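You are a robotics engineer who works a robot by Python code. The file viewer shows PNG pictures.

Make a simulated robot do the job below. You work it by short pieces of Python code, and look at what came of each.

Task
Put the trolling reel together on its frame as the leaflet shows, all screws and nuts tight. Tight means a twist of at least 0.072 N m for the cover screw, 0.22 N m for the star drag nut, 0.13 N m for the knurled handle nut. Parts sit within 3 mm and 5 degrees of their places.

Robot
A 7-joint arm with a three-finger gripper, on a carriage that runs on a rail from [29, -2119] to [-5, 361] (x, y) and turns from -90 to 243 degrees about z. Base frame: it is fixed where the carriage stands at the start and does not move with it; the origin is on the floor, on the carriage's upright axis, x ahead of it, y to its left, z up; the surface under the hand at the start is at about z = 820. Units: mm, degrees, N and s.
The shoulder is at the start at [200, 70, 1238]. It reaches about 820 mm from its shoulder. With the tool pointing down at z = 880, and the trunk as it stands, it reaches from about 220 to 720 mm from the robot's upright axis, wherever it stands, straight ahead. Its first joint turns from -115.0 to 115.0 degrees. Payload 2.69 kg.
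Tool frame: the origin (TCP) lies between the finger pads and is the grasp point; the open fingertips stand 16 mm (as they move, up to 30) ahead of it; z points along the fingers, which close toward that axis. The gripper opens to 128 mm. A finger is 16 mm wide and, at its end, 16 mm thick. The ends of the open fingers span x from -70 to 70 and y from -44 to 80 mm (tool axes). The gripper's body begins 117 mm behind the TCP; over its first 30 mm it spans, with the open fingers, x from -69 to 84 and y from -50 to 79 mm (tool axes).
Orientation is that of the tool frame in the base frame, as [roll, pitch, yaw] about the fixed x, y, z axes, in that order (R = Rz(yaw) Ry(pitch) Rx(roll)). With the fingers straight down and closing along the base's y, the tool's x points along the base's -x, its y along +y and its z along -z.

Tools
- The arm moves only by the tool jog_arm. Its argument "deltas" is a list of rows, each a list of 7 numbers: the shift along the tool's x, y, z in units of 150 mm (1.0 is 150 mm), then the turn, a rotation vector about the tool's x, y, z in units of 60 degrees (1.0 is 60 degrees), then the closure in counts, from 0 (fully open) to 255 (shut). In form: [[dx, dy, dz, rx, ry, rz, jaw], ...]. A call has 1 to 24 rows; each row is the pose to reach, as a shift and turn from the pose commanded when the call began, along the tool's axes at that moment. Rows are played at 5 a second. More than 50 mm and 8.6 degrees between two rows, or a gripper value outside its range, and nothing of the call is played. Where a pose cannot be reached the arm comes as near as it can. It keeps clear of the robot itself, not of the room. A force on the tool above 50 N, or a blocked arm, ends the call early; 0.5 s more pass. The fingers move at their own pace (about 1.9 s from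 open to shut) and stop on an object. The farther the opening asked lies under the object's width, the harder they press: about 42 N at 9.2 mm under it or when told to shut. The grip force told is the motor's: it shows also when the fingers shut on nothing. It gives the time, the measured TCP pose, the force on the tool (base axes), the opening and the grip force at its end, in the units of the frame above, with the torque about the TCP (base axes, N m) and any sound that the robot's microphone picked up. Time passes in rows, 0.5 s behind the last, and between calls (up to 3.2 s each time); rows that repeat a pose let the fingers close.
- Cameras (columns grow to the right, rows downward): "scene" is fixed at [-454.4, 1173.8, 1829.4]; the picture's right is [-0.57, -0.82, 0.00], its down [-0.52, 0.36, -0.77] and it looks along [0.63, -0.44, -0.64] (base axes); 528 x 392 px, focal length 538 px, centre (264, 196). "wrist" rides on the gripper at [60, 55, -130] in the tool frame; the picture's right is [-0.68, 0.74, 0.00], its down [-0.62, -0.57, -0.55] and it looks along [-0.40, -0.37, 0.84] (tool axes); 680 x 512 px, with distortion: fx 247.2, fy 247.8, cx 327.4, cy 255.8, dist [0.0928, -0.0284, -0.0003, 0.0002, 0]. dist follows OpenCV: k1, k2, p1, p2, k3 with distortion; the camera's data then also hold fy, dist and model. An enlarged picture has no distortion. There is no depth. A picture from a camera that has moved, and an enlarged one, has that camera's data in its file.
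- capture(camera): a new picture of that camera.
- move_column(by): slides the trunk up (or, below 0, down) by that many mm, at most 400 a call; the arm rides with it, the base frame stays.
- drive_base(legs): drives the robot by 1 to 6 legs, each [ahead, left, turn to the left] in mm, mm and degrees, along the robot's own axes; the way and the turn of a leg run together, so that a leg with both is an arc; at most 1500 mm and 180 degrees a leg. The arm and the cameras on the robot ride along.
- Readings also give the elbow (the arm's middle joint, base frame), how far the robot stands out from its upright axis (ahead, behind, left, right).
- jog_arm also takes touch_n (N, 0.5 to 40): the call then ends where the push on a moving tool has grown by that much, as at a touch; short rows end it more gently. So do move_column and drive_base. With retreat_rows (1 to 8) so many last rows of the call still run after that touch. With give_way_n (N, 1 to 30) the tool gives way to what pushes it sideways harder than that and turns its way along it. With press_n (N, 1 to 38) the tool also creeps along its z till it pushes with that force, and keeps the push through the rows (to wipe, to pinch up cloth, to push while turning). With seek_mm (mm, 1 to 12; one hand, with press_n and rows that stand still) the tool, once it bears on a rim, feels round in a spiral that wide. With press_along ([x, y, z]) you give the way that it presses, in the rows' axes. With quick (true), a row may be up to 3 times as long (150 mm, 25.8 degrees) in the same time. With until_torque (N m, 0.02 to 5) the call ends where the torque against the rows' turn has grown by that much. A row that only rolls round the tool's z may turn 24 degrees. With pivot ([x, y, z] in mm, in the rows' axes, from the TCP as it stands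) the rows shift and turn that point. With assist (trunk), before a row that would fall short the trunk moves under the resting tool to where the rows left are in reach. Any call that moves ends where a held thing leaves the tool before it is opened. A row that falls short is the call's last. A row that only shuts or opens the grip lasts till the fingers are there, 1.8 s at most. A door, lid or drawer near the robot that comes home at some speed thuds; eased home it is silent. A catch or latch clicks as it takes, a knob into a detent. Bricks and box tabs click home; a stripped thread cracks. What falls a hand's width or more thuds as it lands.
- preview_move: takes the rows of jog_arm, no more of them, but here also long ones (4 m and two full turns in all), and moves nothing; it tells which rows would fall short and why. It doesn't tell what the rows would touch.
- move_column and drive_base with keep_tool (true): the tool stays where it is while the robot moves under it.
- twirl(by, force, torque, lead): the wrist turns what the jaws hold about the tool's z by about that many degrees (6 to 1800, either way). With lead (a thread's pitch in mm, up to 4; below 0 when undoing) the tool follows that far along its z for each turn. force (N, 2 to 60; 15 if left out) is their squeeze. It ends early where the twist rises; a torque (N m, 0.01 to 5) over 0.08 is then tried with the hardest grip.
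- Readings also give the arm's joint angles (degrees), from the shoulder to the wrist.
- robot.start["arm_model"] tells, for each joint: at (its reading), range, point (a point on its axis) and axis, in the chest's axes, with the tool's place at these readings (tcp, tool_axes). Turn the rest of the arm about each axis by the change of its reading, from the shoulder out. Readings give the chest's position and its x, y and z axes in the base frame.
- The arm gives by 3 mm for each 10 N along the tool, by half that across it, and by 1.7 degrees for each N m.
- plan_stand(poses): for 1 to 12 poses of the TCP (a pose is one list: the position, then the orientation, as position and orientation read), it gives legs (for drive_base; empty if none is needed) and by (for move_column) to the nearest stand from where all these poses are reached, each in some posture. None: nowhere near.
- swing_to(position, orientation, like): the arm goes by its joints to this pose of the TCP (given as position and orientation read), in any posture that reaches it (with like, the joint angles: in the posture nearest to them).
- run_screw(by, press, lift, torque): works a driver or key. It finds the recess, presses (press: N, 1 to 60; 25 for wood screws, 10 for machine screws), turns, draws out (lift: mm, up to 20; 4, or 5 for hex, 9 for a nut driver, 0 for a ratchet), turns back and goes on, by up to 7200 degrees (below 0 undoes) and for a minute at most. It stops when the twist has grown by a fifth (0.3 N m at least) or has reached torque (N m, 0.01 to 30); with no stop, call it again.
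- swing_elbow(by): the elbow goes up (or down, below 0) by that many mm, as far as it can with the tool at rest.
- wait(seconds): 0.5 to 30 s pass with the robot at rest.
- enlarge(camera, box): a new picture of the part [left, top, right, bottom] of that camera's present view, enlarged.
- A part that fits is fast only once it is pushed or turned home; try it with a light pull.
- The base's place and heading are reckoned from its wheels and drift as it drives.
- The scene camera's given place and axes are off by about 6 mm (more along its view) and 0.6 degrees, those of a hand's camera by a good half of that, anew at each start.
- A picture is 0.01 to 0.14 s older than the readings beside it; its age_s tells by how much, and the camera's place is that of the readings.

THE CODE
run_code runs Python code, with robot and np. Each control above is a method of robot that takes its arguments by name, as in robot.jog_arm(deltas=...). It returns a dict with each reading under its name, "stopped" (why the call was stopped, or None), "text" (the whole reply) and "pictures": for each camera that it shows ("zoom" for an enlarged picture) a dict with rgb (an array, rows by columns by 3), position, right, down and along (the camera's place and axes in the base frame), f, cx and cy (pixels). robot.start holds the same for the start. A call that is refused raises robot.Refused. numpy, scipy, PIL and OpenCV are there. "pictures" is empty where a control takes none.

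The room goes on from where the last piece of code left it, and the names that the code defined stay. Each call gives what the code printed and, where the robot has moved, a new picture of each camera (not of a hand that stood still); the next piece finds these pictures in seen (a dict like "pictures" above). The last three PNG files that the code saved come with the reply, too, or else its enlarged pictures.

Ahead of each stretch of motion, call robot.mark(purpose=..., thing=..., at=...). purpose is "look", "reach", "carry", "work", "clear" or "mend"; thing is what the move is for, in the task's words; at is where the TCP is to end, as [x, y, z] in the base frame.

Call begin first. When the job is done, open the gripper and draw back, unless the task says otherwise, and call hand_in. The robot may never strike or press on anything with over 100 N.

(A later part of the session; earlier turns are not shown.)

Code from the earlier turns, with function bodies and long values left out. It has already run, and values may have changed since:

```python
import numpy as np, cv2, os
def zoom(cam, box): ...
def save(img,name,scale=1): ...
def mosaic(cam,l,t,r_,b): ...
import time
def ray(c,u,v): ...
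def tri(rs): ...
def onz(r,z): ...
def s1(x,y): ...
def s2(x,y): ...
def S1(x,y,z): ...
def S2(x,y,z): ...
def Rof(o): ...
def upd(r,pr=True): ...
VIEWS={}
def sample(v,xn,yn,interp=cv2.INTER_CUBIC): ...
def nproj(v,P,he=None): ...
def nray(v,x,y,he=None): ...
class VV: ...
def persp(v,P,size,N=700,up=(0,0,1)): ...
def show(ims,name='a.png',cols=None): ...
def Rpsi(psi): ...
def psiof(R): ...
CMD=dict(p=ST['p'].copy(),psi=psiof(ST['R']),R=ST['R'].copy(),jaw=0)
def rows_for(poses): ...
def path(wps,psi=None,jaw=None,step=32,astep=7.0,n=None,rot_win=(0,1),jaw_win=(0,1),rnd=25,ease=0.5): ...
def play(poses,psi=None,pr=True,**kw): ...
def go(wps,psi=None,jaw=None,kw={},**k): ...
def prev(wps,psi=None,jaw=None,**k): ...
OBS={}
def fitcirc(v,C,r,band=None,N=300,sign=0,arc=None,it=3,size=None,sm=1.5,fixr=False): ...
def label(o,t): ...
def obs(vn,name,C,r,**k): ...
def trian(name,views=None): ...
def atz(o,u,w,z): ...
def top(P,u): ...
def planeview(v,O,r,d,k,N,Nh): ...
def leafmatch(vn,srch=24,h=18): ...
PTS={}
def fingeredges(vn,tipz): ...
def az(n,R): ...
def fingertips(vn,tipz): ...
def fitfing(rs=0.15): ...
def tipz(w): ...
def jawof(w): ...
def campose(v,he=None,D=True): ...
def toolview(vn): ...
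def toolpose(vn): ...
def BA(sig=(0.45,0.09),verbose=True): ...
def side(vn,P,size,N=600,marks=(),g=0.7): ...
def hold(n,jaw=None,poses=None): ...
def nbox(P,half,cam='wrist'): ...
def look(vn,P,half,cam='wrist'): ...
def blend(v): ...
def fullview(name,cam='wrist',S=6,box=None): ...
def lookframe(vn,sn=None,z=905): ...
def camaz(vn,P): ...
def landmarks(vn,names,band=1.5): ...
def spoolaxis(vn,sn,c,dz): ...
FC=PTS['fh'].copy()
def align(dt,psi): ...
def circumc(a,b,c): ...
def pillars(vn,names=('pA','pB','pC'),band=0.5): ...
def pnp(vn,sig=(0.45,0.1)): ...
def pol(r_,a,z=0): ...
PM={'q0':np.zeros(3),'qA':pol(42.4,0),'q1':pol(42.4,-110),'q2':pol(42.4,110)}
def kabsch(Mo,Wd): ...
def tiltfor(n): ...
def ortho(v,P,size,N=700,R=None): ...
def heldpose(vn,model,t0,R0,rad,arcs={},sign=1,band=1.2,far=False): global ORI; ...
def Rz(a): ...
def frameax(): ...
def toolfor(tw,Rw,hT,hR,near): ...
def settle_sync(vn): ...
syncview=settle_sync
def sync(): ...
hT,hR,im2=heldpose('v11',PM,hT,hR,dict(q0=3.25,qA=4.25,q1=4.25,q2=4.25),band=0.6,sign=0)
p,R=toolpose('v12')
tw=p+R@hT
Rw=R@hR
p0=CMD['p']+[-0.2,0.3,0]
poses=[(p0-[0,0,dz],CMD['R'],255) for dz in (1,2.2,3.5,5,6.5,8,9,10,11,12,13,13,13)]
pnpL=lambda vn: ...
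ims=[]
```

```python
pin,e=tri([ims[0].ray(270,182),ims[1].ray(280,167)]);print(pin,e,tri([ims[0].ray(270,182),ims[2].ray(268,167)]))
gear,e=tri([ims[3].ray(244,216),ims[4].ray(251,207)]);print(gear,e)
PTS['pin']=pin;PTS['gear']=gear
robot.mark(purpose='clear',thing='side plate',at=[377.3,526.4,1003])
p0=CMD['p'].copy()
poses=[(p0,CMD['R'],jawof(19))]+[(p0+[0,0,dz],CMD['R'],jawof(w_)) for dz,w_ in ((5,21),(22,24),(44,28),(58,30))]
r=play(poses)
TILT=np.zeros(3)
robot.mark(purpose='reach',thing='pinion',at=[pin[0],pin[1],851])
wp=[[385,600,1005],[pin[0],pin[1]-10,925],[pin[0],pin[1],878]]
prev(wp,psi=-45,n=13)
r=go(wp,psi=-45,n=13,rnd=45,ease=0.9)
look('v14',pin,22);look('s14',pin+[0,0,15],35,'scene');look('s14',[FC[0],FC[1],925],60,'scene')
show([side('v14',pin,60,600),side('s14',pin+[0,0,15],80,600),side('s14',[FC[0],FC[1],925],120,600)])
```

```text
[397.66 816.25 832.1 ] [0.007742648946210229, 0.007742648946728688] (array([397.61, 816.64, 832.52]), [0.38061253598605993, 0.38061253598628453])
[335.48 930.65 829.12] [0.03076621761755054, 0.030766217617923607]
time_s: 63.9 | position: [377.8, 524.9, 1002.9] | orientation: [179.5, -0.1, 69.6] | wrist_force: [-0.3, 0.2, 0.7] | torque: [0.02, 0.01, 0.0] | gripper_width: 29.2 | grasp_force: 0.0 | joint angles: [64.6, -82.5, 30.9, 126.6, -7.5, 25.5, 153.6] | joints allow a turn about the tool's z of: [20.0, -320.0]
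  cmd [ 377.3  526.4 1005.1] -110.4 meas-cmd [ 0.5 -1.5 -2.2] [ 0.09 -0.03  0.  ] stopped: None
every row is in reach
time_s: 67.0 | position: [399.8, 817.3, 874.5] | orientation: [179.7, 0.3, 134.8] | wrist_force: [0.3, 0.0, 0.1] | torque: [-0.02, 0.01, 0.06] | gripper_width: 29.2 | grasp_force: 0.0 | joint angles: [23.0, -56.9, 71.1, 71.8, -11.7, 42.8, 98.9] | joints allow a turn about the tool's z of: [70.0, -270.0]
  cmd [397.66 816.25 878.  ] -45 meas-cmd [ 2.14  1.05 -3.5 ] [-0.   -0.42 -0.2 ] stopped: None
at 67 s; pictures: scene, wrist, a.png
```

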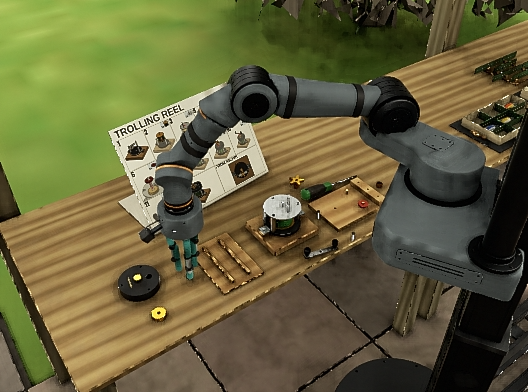

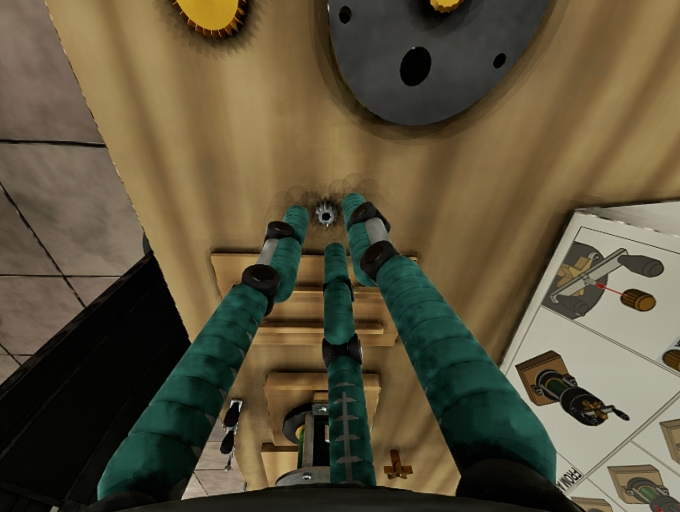

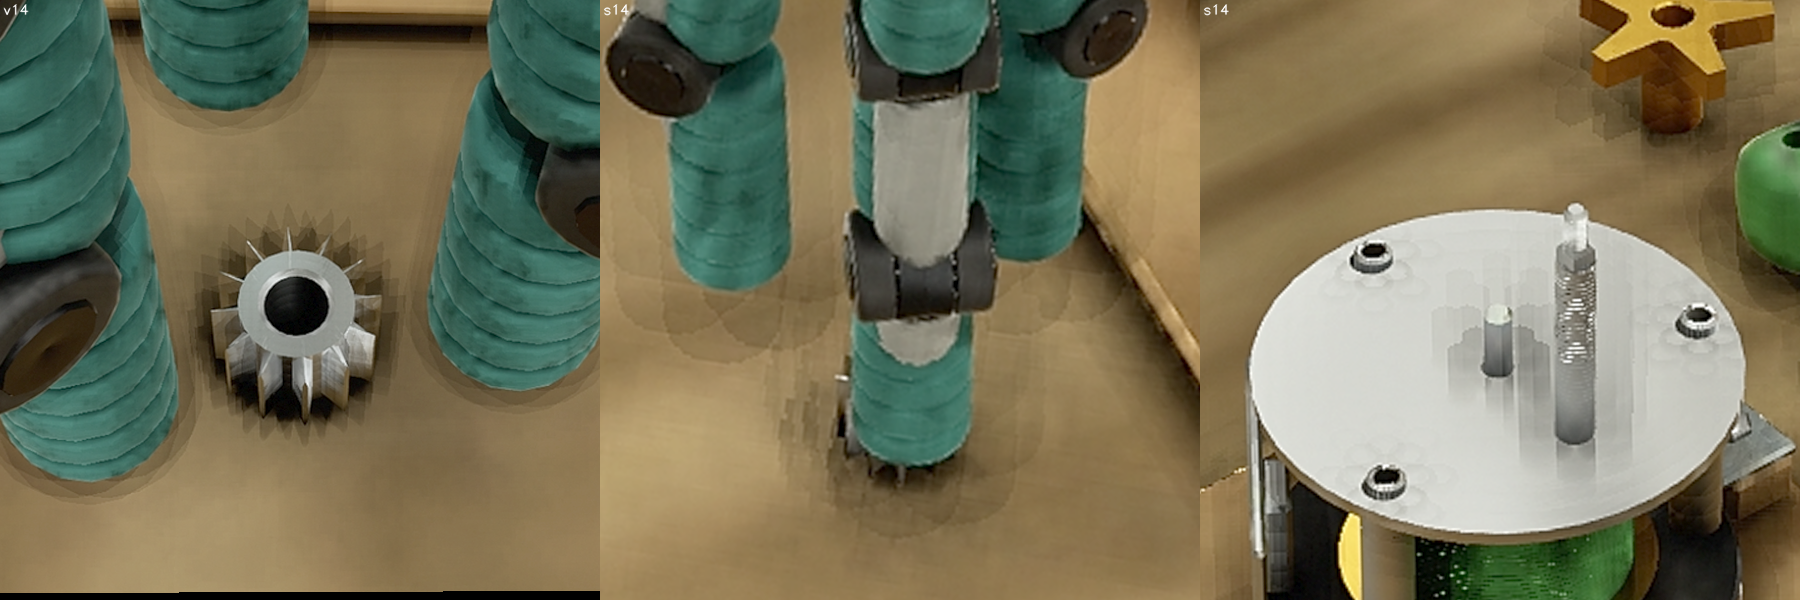

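```python
fullview('v14',box=(150,0,570,140));fullview('v14',box=(500,200,680,430))
o=obs('v14','pin',pin,5.8,band=1.5,sign=-1,size=20);leafmatch('v14',srch=14);pnp('v14');syncview('v14')
G=np.array([pin[0],pin[1],852.0])
poses,psi=path([G+[0,0,8],G],psi=-38,jaw=jawof(26),n=5,ease=0.8,rot_win=(0,0.6))
poses+=hold(2,poses=poses)+hold(2,jawof(10),poses)
r=play(poses,psi)
look('v15',pin,22);fullview('v15',box=(150,0,570,140))
show([o,side('v15',pin,60,600)])
```

```text
v14 pin [398.05 816.57 832.1 ] r 5.87 err 0.02 inl 0.91
v14 2
pnp v14 [-0.01  0.07  0.05] [-0.23 -0.29  0.02] res mm [-0.01  0.02 -0.03  0.03  0.03 -0.04]
view tool [399.26 816.96 874.52] - cmd [ 1.6   0.72 -3.48] - meas [-0.54 -0.34  0.02] tilt [-0.03 -0.34] psi -45.14
time_s: 69.2 | position: [397.9, 815.4, 852.5] | orientation: [179.9, 0.0, 141.9] | wrist_force: [-0.8, 0.1, 0.3] | mean force: [-0.36, 0.25, 0.44] | torque: [0.02, -0.03, -0.01] | gripper_width: 16.0 | grasp_force: 21.6 | joint angles: [22.5, -56.1, 74.2, 70.6, -10.3, 40.7, 91.6] | joints allow a turn about the tool's z of: [80.0, -260.0]
  cmd [397.66 816.25 852.  ] -38 meas-cmd [ 0.24 -0.85  0.5 ] [ 0.08 -0.06 -0.1 ] stopped: None
at 69 s; pictures: scene, wrist, a.png
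```

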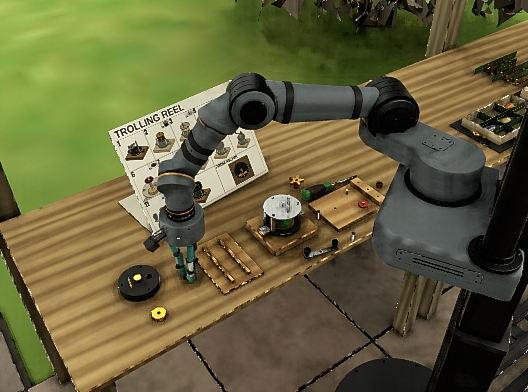

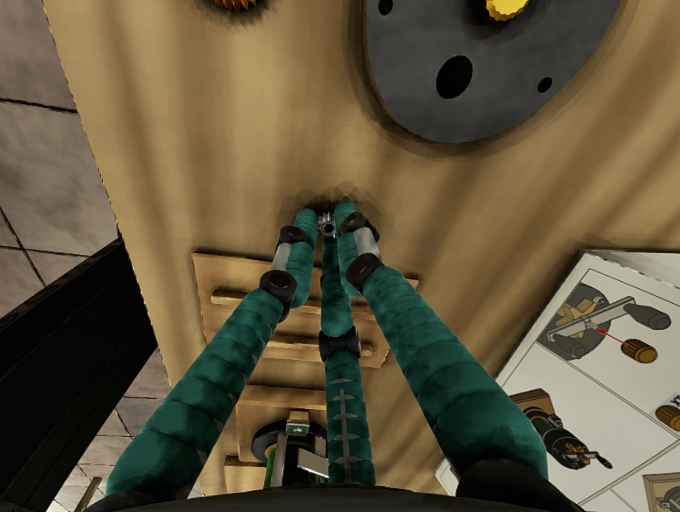

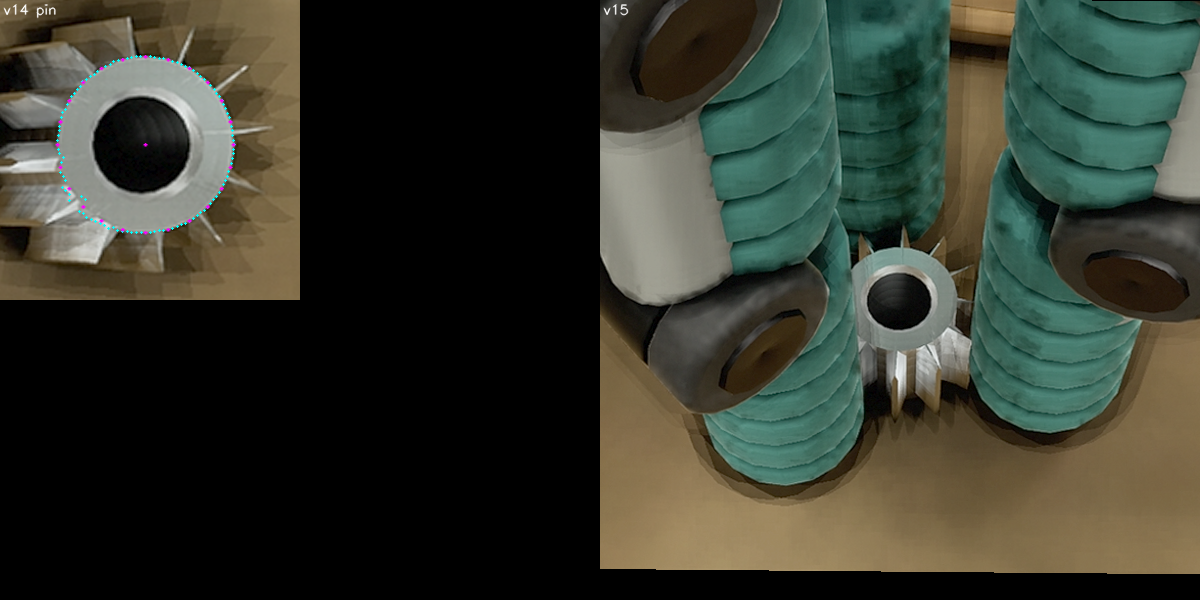

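```python
sync()
robot.mark(purpose='carry',thing='pinion',at=[402.6,526.9,940.5])
p0=CMD['p'];T=np.array([FC[0]+0.8,FC[1],959.5])
wp=[p0+[0,0,55],[405,600,1008],[T[0],T[1],1008],T]
r=go(wp,psi=-90,n=16,rnd=40,ease=0.9,rot_win=(0.12,0.7))
look('v16',[FC[0],FC[1],912],62);look('s16',[FC[0],FC[1],925],45,'scene')
ims=pillars('v16',('pA','pC'))+landmarks('v16',['h1','h2'],2);pnp('v16')
show(ims,'b.png')
show([side('v16',[FC[0],FC[1],925],60,700),side('s16',[FC[0],FC[1],925],80,700)])
```

```text
time_s: 72.7 | position: [405.1, 528.1, 961.4] | orientation: [-179.7, 0.0, 90.6] | wrist_force: [-0.5, 0.1, -0.3] | torque: [0.01, 0.03, -0.01] | gripper_width: 16.0 | grasp_force: 22.0 | joint angles: [62.3, -76.1, 40.2, 121.9, -4.3, 21.0, 127.6] | joints allow a turn about the tool's z of: [40.0, -300.0]
  cmd [403.34 526.99 959.5 ] -90 meas-cmd [1.76 1.11 1.9 ] [-0.   0.3  0.6] stopped: None
v16 pA [ 0.6  -0.47  0.  ] 2.55 0.01
v16 pC [ 0.34 -0.48  0.  ] 2.54 0.01
v16 h1 [417.62 237.16 848.63] r 2.66 err 0.04 inl 1.00
v16 h2 [375.77 235.66 848.55] r 2.71 err 0.16 inl 0.64
pnp v16 [ 0.02 -0.06 -0.05] [-0.74  0.25 -0.42] res mm [-0.02  0.03 -0.01 -0.05 -0.33  0.83  1.01 -0.4 ]
at 73 s; pictures: scene, wrist, b.png, a.png
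```

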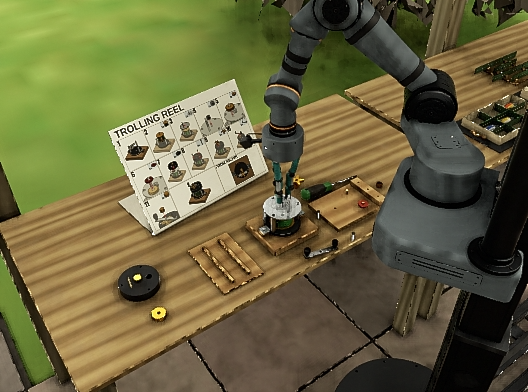

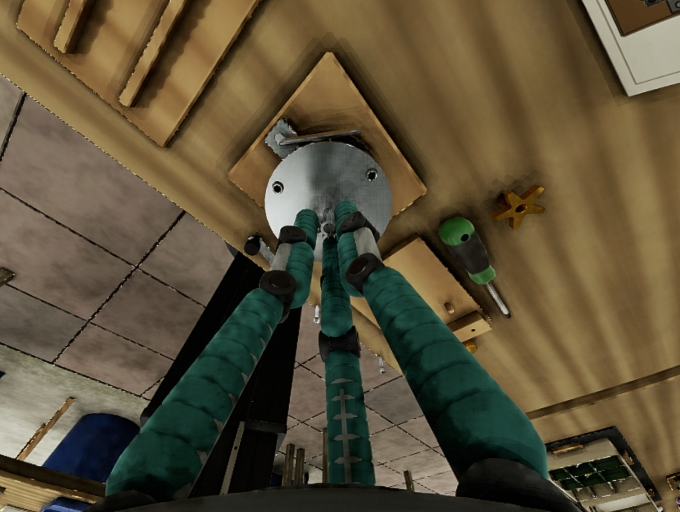

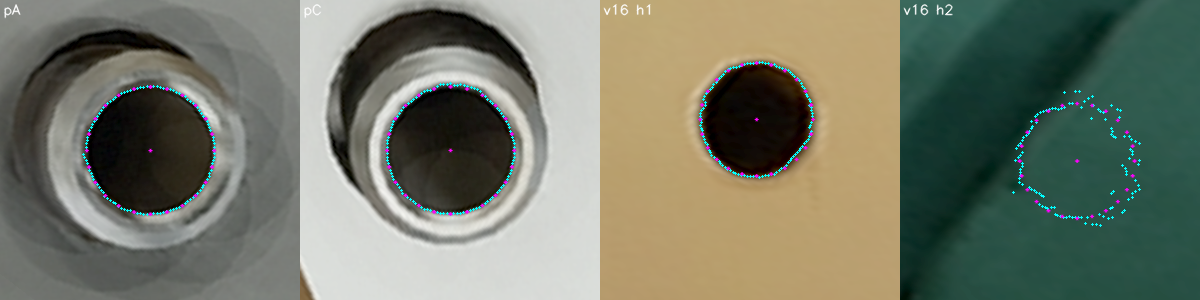

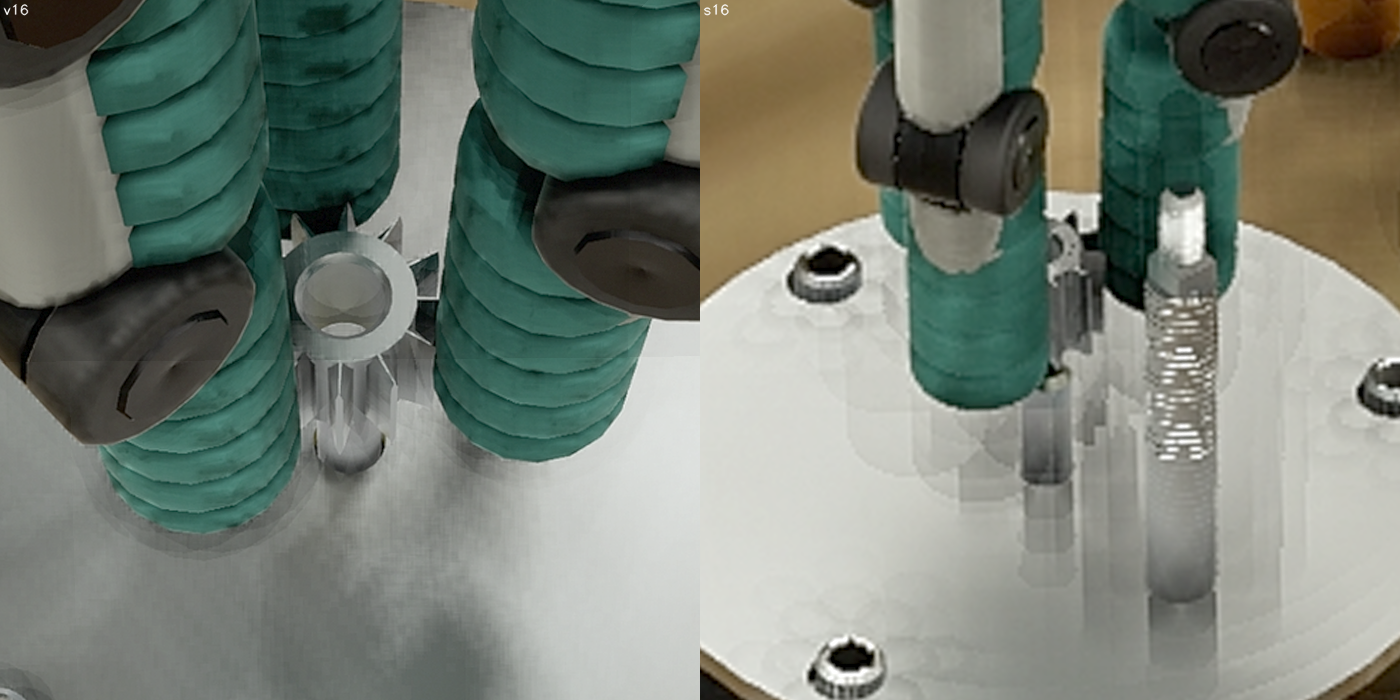

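```python
OBS.pop(('v16','h2'));landmarks('v16',['star'],2);pnp('v16')
p,R=toolpose('v16');print(p)
tv=toolview('v16')
o1_=fitcirc(tv,[0,0,20.2],5.87,band=0.7,size=20,arc=(150,40),N=400);print('pinion in tool',o1_.C,o1_.r)
a=ortho(VIEWS['s14'],[FC[0],FC[1],921.6],14,400);a.circ(a.P,2,n=24);a.circ(a.P-[0,0,1],3,n=24)
b=ortho(VIEWS['v16'],[FC[0],FC[1],907.6],14,400);b.circ(b.P,3,n=24)
c=ortho(VIEWS['s14'],[FC[0],FC[1],907.6],14,400);c.circ(c.P,3,n=24)
d=ortho(VIEWS['v16'],[FC[0],FC[1],907.6],120,800);d.circ(d.P,50,n=36)
show([o1_,a,b,c])
e=fitcirc('v16',[FC[0],FC[1],907.6],50,band=2,N=700,size=115,arc=(310,140));print('plate rim',e.C,e.r,e.err)
f_=fitcirc('s14',[FC[0],FC[1],907.6],50,band=2,N=700,size=115,arc=(230,50));print('plate rim scene',f_.C,f_.r,f_.err)
show([e,f_],'b.png')
```

```text
v16 star [529.49 382.33 850.09] r 4.36 err 0.04 inl 0.93
pnp v16 [-0.05 -0.01 -0.17] [-0.42  0.45 -0.22] res mm [-0.08 -0.03  0.06  0.02 -0.04  0.03  0.04 -0.02]
[404.25 528.26 961.27]
pinion in tool [ 0.43  0.91 20.2 ] 5.990844255316122
plate rim [403.13 527.59 907.6 ] 49.764401917664124 0.06813087975256817
plate rim scene [402.62 527.62 907.6 ] 49.88185794505903 0.055216311899597366
at 73 s; pictures: a.png, b.png
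```

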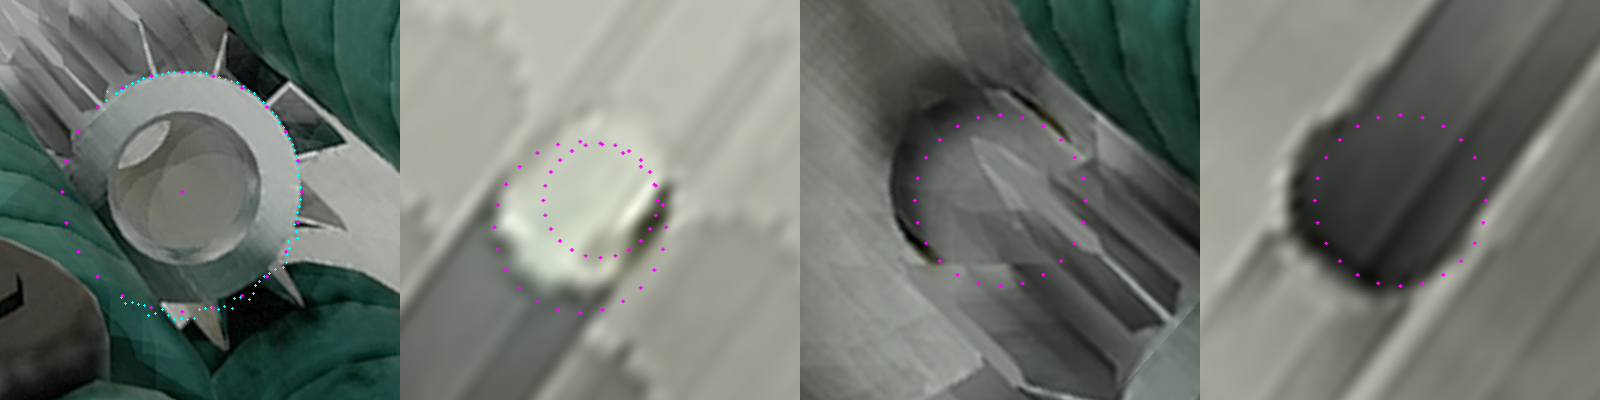

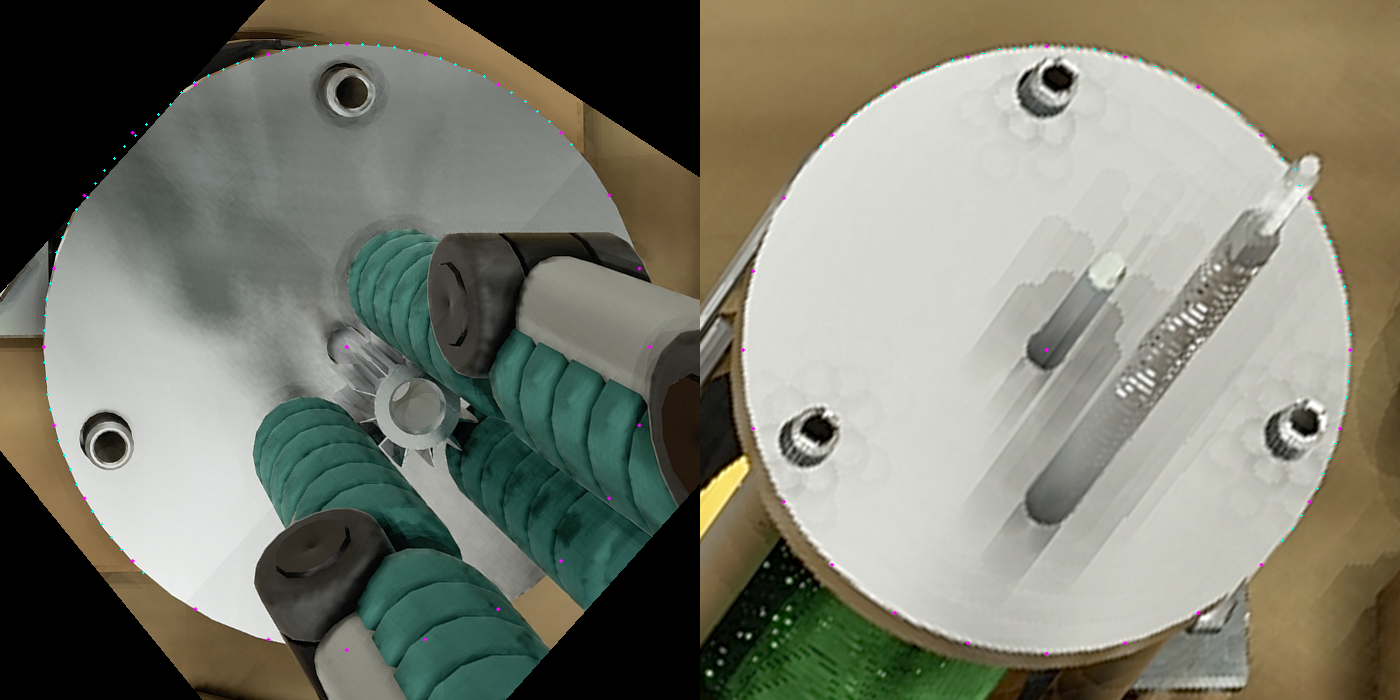

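```python
ims=[]
for vn in ('v15','v16'):
    o=ortho(toolview(vn),[0,0,20.4],36,600).gam(.7);o.circ([0,0,20.4],5.87,n=36);o.draw([0,0,20.4])
    for a_ in (90,210,330): o.circ(pol(16,a_,28.6-1),7.8,(255,255,0),n=36)
    ims.append(label(o,vn))
o=side('s16',p-[0,0,25],50,600);o.circ(p+R@[0,0,20.4],5.87,n=24);o.circ(p+R@[0,0,32.4],8.5,n=24)
for a_ in (90,210,330): o.circ(p+R@pol(16,a_,28.6-2),8,(255,255,0),n=24)
show(ims+[o])
```

```text
at 73 s; pictures: a.png
```

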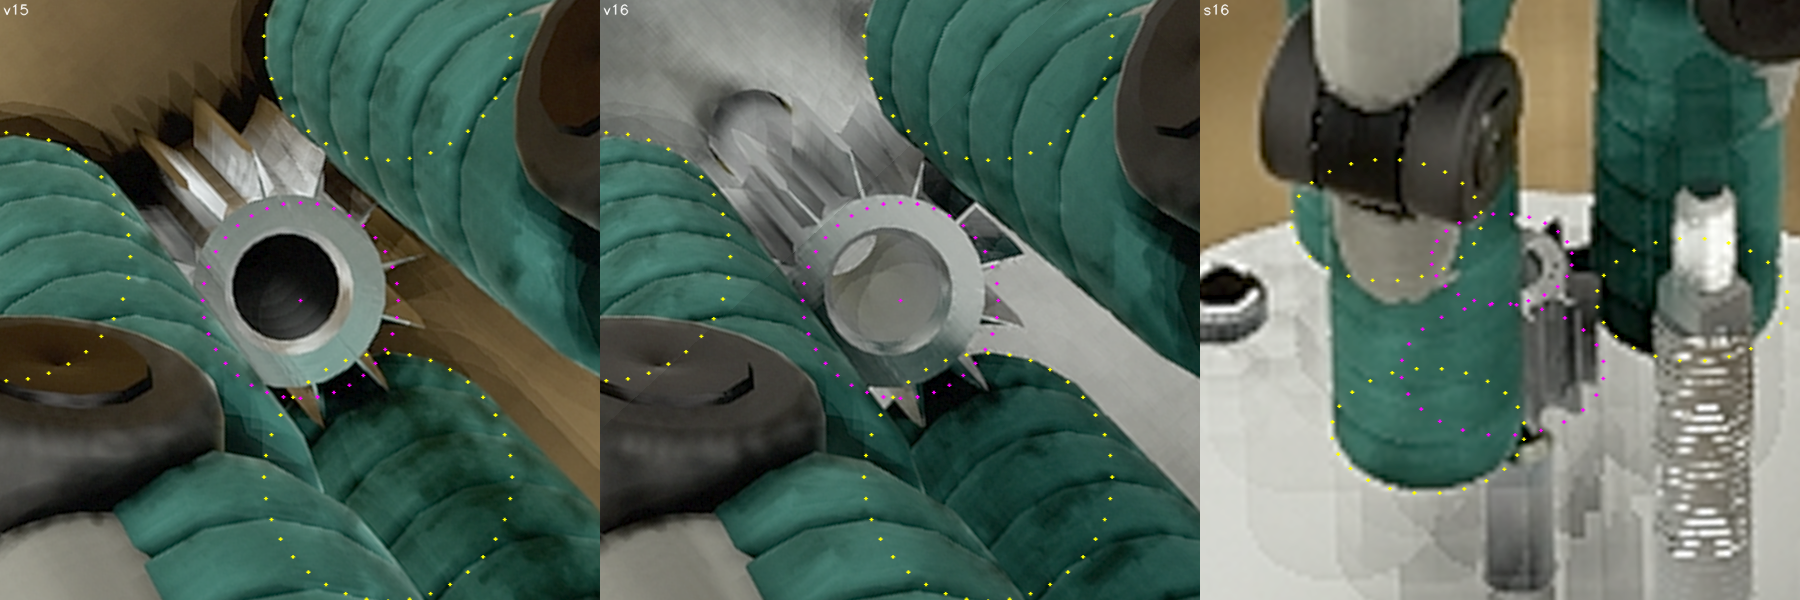

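```python
syncview('v16')
Rt=Rpsi(-90);T=np.array([403.0-0.2,527.4,CMD['p'][2]])
poses=[(T-[0,0,dz],Rt,CMD['jaw']) for dz in (1,2.5,4,5.5,7,9,11.5,14,16,18,19.5,21,22,23,24,24,24)]
r=play(poses,-90,touch_n=7)
look('v17',[FC[0],FC[1],915],25);look('s17',[FC[0],FC[1],920],35,'scene')
show([side('v17',[FC[0],FC[1],915],50,700),side('s17',[FC[0],FC[1],920],70,700)])
```

```text
view tool [404.25 528.26 961.27] - cmd [0.91 1.27 1.77] - meas [-0.85  0.16 -0.13] tilt [-0.1   0.38] psi -89.58
time_s: 76.4 | position: [402.7, 524.6, 940.2] | orientation: [179.7, -0.3, 90.0] | wrist_force: [-0.1, 0.8, 0.4] | torque: [0.03, -0.02, 0.0] | gripper_width: 16.0 | grasp_force: 21.2 | joint angles: [63.0, -77.3, 43.8, 122.4, -4.3, 15.6, 131.3] | joints allow a turn about the tool's z of: [40.0, -300.0] | stopped in row 16: the force on the tool changed by as much as was asked; the commanded pose now lies on the row's line, as far along as the tool got
  cmd [402.7 524.6 940.2] -90.0 meas-cmd [0. 0. 0.] [0. 0. 0.] stopped: stopped in row 16: the force on the tool changed by as much as was asked; the commanded pose now lies on the row's line, as far along as the tool got
at 76 s; pictures: scene, wrist, a.png
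```

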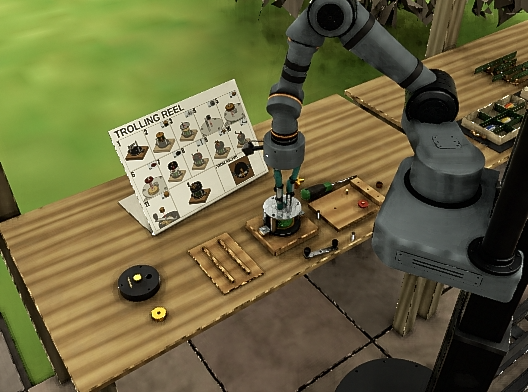

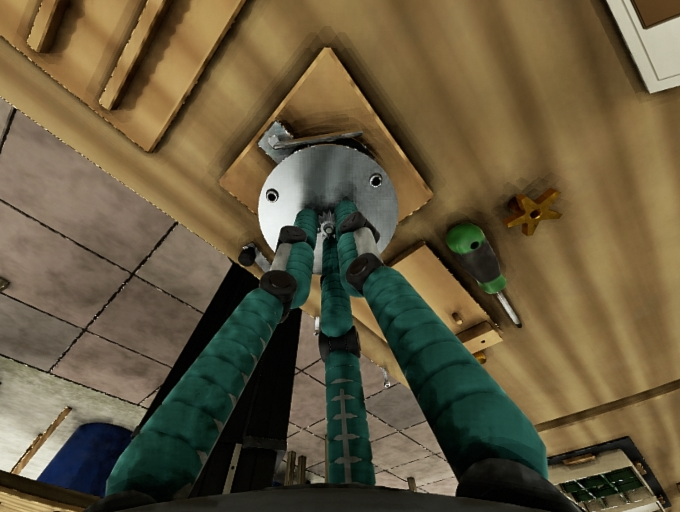

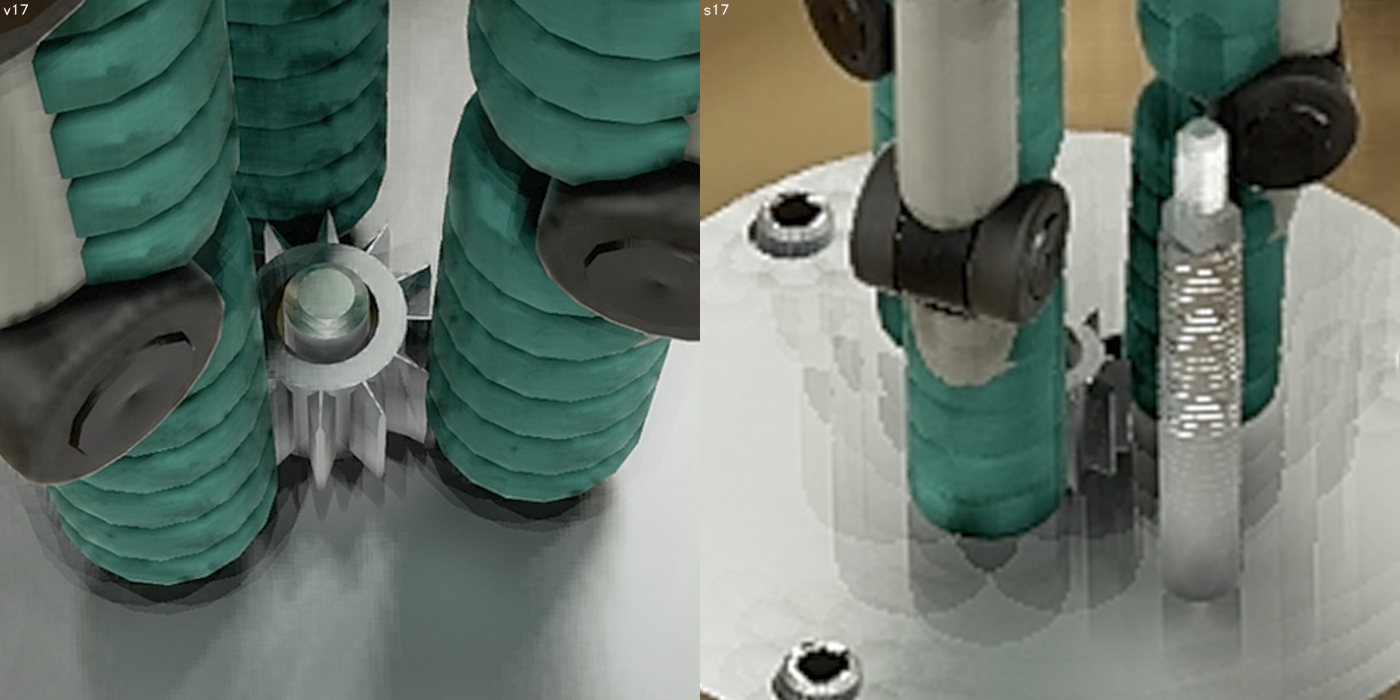

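```python
robot.mark(purpose='clear',thing='pinion',at=[402.7,526,985])
p0=CMD['p'].copy()
poses=[(p0+[0,0.6,0.5],CMD['R'],jawof(23))]+[(p0+[0.5,1,dz],CMD['R'],jawof(w_)) for dz,w_ in ((6,24),(25,24),(50,24),(62,24))]
r=play(poses,pr=False)
TILT=np.zeros(3)
robot.mark(purpose='reach',thing='main gear',at=[gear[0],gear[1],852])
wp=[[395,600,1004],[gear[0]+5,gear[1]-20,930],[gear[0],gear[1],882]]
r=go(wp,psi=-30,jaw=jawof(52),n=15,rnd=45,ease=0.9,jaw_win=(0.25,0.7),rot_win=(0.1,0.85))
look('v18',gear,28);look('s18',[FC[0],FC[1],920],55,'scene');look('v18',[435,935,845],65)
show([side('v18',gear,70,600),ortho(VIEWS['s18'],[FC[0],FC[1],919.6],40,600),ortho(VIEWS['v18'],[435,935,845],130,600).gam(.6)])
```

```text
Traceback (most recent call last):
  File "code54", line 9, in <module>
    r=go(wp,psi=-30,jaw=jawof(52),n=15,rnd=45,ease=0.9,jaw_win=(0.25,0.7),rot_win=(0.1,0.85))
  File "code9", line 52, in go
    poses,psi=path(wps,psi,jaw,**k);return play(poses,psi,**kw)
                                           ~~~~^^^^^^^^^^^^^^^^
  File "code9", line 41, in play
    r=robot.jog_arm(deltas=rows_for(poses),**kw);upd(r,pr)
Refused: row 7 steps farther than a row can; nothing moved
at 78 s; pictures: scene, wrist
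```

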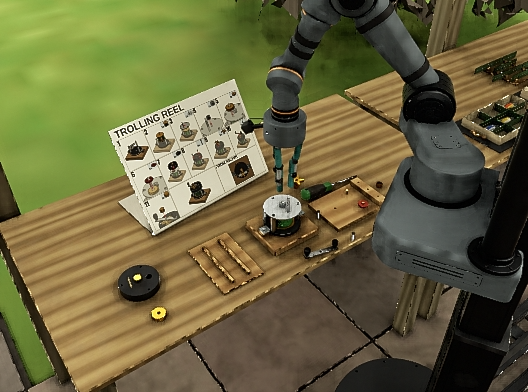

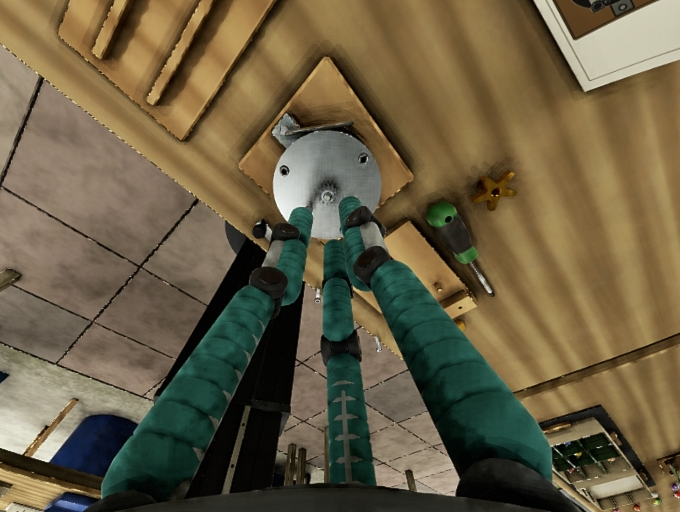

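```python
look('v18',[FC[0],FC[1],912],58);ims=pillars('v18',('pA','pC'));pnp('v18')
oP=ortho(VIEWS['v18'],[FC[0],FC[1],919.7],24,600).gam(1.3);oP.draw(oP.P)
_path=path
def path(wps,psi=None,jaw=None,n=None,**k):
    while True:
        poses,ps=_path(wps,psi,jaw,n=n,**k);n=len(poses)
        P=np.array([CMD['p']]+[q[0] for q in poses]);Rs=[CMD['R']]+[q[1] for q in poses]
        rows=np.array([[0]*7]+rows_for(poses));da=np.linalg.norm(np.diff(rows[:,3:6],axis=0),axis=1).max()*60
        if (np.linalg.norm(np.diff(P,axis=0),axis=1).max()<49 and da<8.5) or n>=24: return poses,ps
        n+=1
r=go(wp,psi=-30,jaw=jawof(52),n=15,rnd=45,ease=0.9,jaw_win=(0.25,0.7),rot_win=(0.1,0.85))
look('v19',gear,28);look('s19',[FC[0],FC[1],920],55,'scene');look('v19',[435,935,845],65)
show([side('v19',gear,70,600),oP,ortho(VIEWS['v19'],[435,935,845],130,600).gam(.6)])
```

```text
v18 pA [0.73 0.42 0.  ] 2.54 0.01
v18 pC [0.46 0.63 0.  ] 2.54 0.01
pnp v18 [-0.05  0.04  0.01] [-0.54 -0.42 -0.69] res mm [-0.08  0.01  0.07 -0.  ]
time_s: 82.0 | position: [336.7, 932.4, 881.8] | orientation: [-179.9, -0.1, 149.9] | wrist_force: [-0.1, -0.6, -0.6] | torque: [0.0, 0.03, -0.06] | gripper_width: 51.5 | grasp_force: 0.4 | joint angles: [-0.7, -40.1, 77.1, 53.6, -15.4, 57.7, 86.0] | joints allow a turn about the tool's z of: [80.0, -250.0]
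  cmd [335.48 930.65 882.  ] -30 meas-cmd [ 1.22  1.75 -0.2 ] [-0.04  0.14 -0.1 ] stopped: None
at 82 s; pictures: scene, wrist, a.png
```

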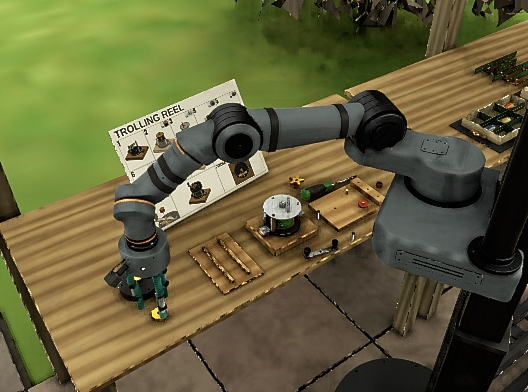

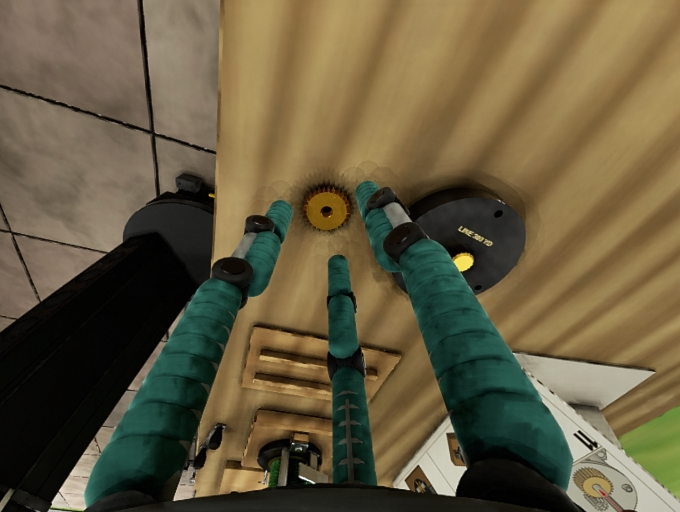

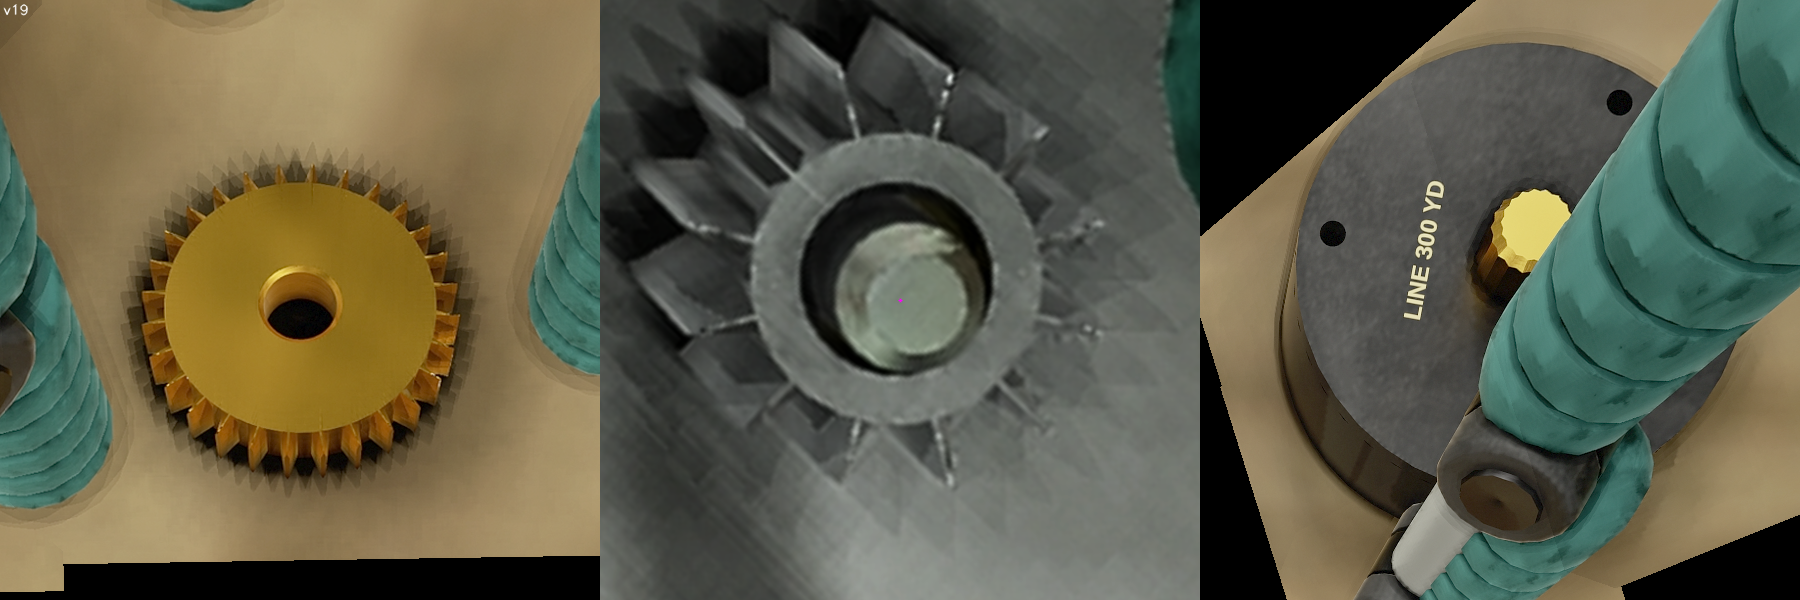

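```python
ims=[label(ortho(VIEWS[vn],[440,935,845],130,600).gam(.5),vn) for vn in ('s0','v9','v14')]
show(ims)
```

```text
at 82 s; pictures: a.png
```

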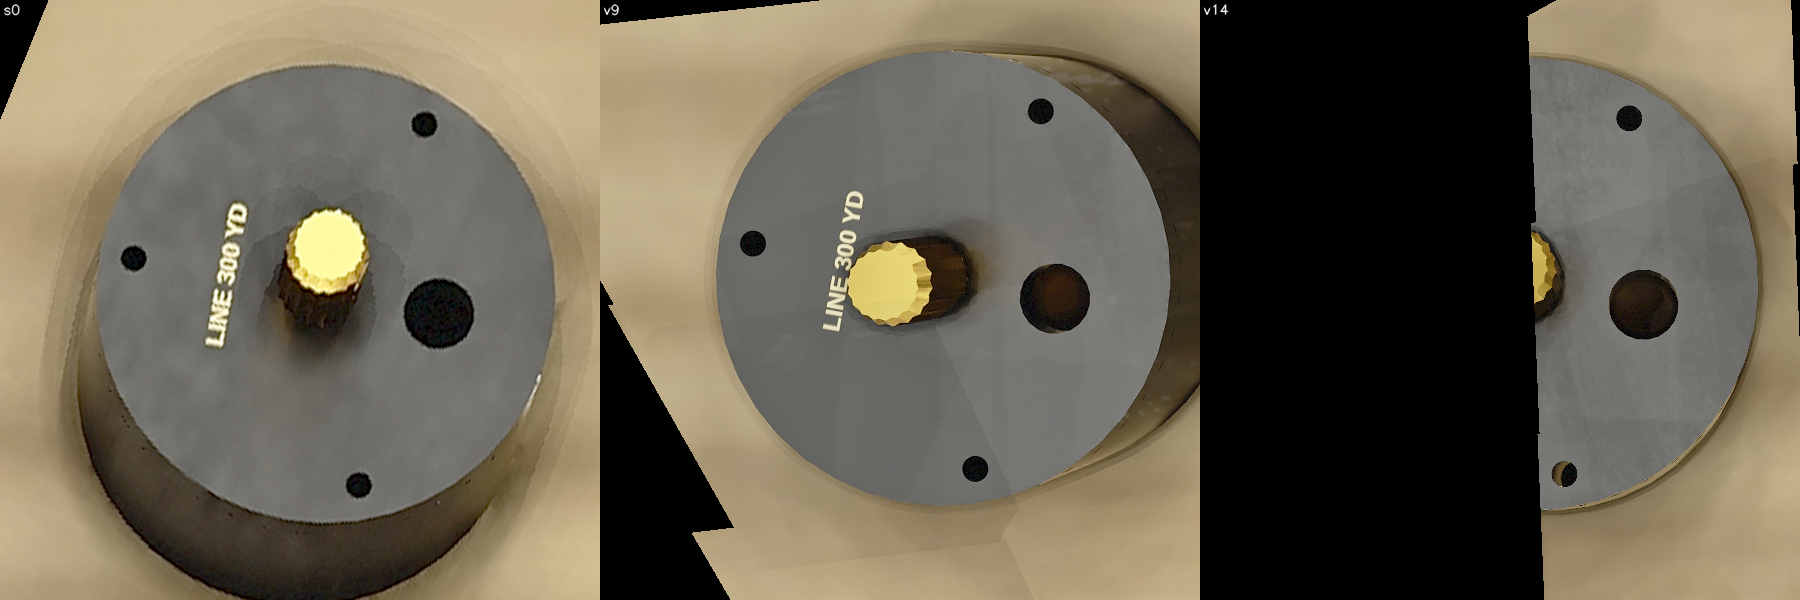

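```python
UC={'cA':((133,258),(152,243)),'c2':((424,124),(440,111)),'c1':((358,485),(375,468)),'cS':((438,313),(455,298))}
im2=[]
for k,us in UC.items():
    PTS[k]=tri([ims[0].ray(*us[0]),ims[1].ray(*us[1])])[0]
    for vn in {'cA':('s0','v9','v19'),'c2':('s0','v9','v14','v19'),'c1':('s0','v9'),'cS':('s0','v9','v14')}[k]:
        im2.append(obs(vn,k,PTS[k],7.5 if k=='cS' else 2.75,band=1.5,sign=1,N=240))
for vn in ('s0','v19'): im2.append(obs(vn,'gear',gear,15.8,band=1.5,sign=-1,N=240))
for vn in ('s0','v9'): im2.append(obs(vn,'pin',pin,5.85,band=1,sign=-1,N=240))
OBS.pop(('v16','star'))
show(im2,cols=6)
t0=time.time();BA((0.5,0.1),verbose=False);print(time.time()-t0)
print(toolpose('v19')[0],toolpose('v14')[0])
```

```text
s0 cA [451.88 970.49 841.93] r 2.73 err 0.04 inl 0.99
v9 cA [451.93 970.49 841.93] r 2.84 err 0.01 inl 1.00
v19 cA [452.   970.68 841.93] r 2.84 err 0.01 inl 1.00
s0 c2 [480.96 907.32 841.99] r 2.76 err 0.05 inl 1.00
v9 c2 [480.97 907.23 841.99] r 2.83 err 0.01 inl 1.00
v14 c2 [481.06 907.32 841.99] r 2.85 err 0.01 inl 1.00
v19 c2 [480.83 907.43 841.99] r 2.83 err 0.01 inl 1.00
s0 c1 [402.6  921.57 841.93] r 2.76 err 0.05 inl 1.00
v9 c1 [402.45 921.67 841.93] r 2.84 err 0.01 inl 1.00
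s0 cS [439.96 904.14 841.86] r 7.63 err 0.03 inl 1.00
v9 cS [439.85 904.24 841.86] r 7.68 err 0.03 inl 0.97
v14 cS [439.98 904.2  841.86] r 7.71 err 0.03 inl 1.00
s0 gear [335.49 930.71 829.12] r 15.95 err 0.05 inl 0.97
v19 gear [335.37 931.04 829.12] r 15.89 err 0.05 inl 0.97
s0 pin [397.66 816.23 832.1 ] r 5.99 err 0.06 inl 0.91
v9 pin [397.63 816.25 832.1 ] r 5.88 err 0.02 inl 0.99
{'h1': [416.37, 237.36, 848.26], 'h2': [376.41, 236.86, 848.29], 'h3': [336.44, 236.37, 848.39], 'star': [529.44, 381.74, 850.14], 'stop': [379.9, 356.83, 900.31], 'wpeg': [340.79, 288.38, 846.42], 'pA': [445.17, 527.53, 910.13], 'pB': [388.67, 486.96, 910.05], 'fh': [402.75, 526.98, 854.17], 'pC': [387.63, 566.76, 910.0], 'q0': [472.45, 721.74, 835.87], 'qA': [433.89, 736.22, 846.18], 'q1': [498.81, 754.29, 828.68], 'q2': [472.5, 679.28, 836.04], 'pin': [397.85, 816.43, 832.16], 'gear': [335.65, 930.97, 829.23], 'cA': [452.2, 970.71, 842.05], 'c2': [481.23, 907.46, 842.04], 'c1': [402.73, 921.78, 842.12], 'cS': [440.11, 904.34, 842.07]}
1.5699224472045898
[336.92 932.37 881.86] [399.43 817.12 874.52]
at 82 s; pictures: a.png
```

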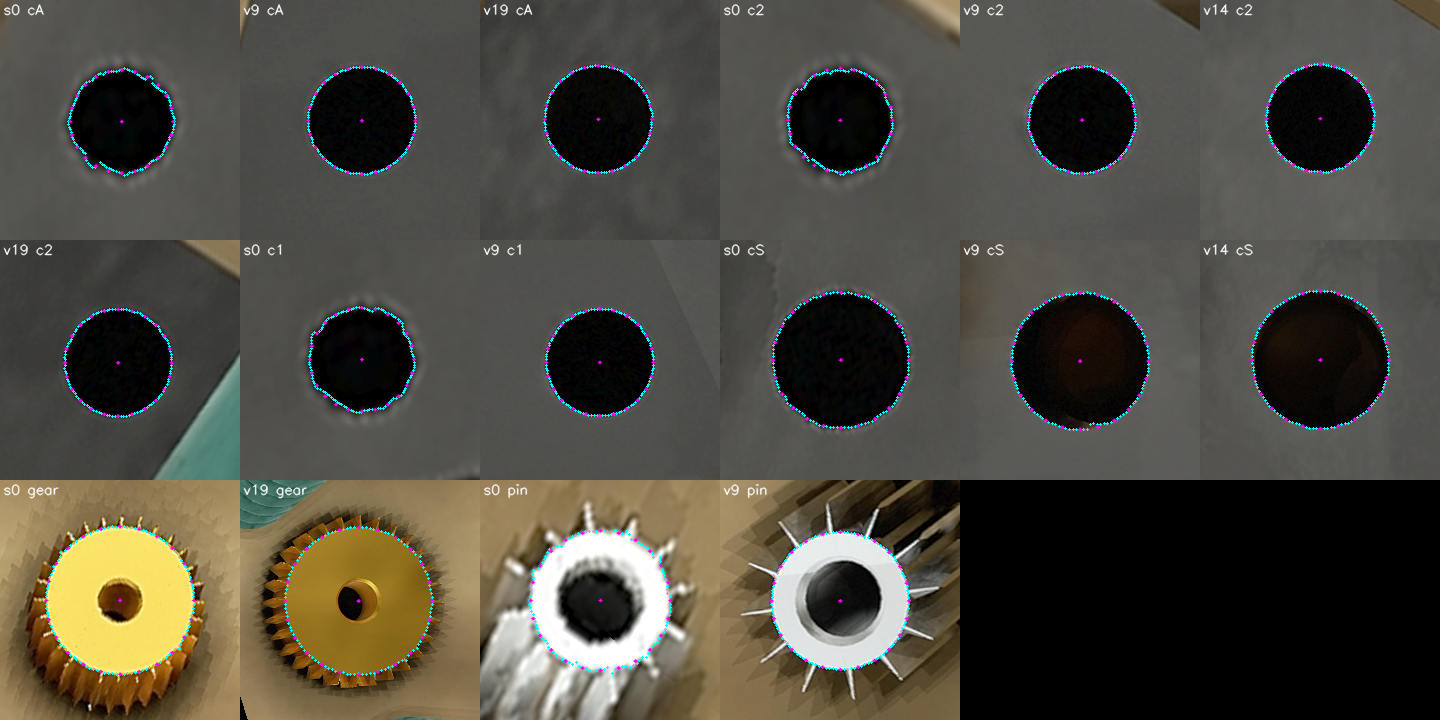

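```python
syncview('v19');gear=PTS['gear']
G=np.array([gear[0],gear[1],851.6])
poses,psi=path([G+[0,0,12],G],psi=-30,jaw=jawof(46),n=5,ease=0.8)
poses+=hold(2,poses=poses)+hold(2,jawof(30),poses)
r=play(poses,psi)
look('v20',gear,28);look('v20',[PTS['cA'],PTS['c2']],8)
for k in ('cA','c2'): obs('v20',k,PTS[k],2.83,band=1.5,sign=1)
pnp('v20');print(toolpose('v20')[0])
tv=toolview('v20');o=fitcirc(tv,[0,0,22.5],15.9,band=1.5,N=700,size=46,sign=0);print(o.C,o.r,o.err)
show([o])
```

```text
view tool [336.92 932.37 881.86] - cmd [ 1.44  1.72 -0.14] - meas [ 0.22 -0.03  0.06] tilt [-0.05  0.05] psi -30.02
time_s: 84.2 | position: [334.1, 931.9, 851.7] | orientation: [-179.8, 0.1, 150.1] | wrist_force: [0.5, -0.7, -0.2] | mean force: [-0.08, 0.06, -0.3] | torque: [0.04, -0.04, -0.01] | gripper_width: 35.6 | grasp_force: 25.1 | joint angles: [-2.2, -38.4, 81.6, 51.2, -14.7, 55.2, 86.5] | joints allow a turn about the tool's z of: [80.0, -250.0]
  cmd [335.65 930.97 851.6 ] -30 meas-cmd [-1.55  0.93  0.1 ] [-0.22  0.01  0.1 ] stopped: None
v20 cA [451.37 970.99 842.05] r 2.85 err 0.01 inl 1.00
v20 c2 [480.46 907.77 842.04] r 2.83 err 0.01 inl 1.00
pnp v20 [ 0.03 -0.01 -0.02] [ 0.53 -0.23  0.24] res mm [ 0.01  0.04  0.01 -0.03]
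[334.54 931.51 851.82]
[ 0.15  0.47 22.5 ] 15.862646753548983 0.023202751606406193
at 84 s; pictures: scene, wrist, a.png
```

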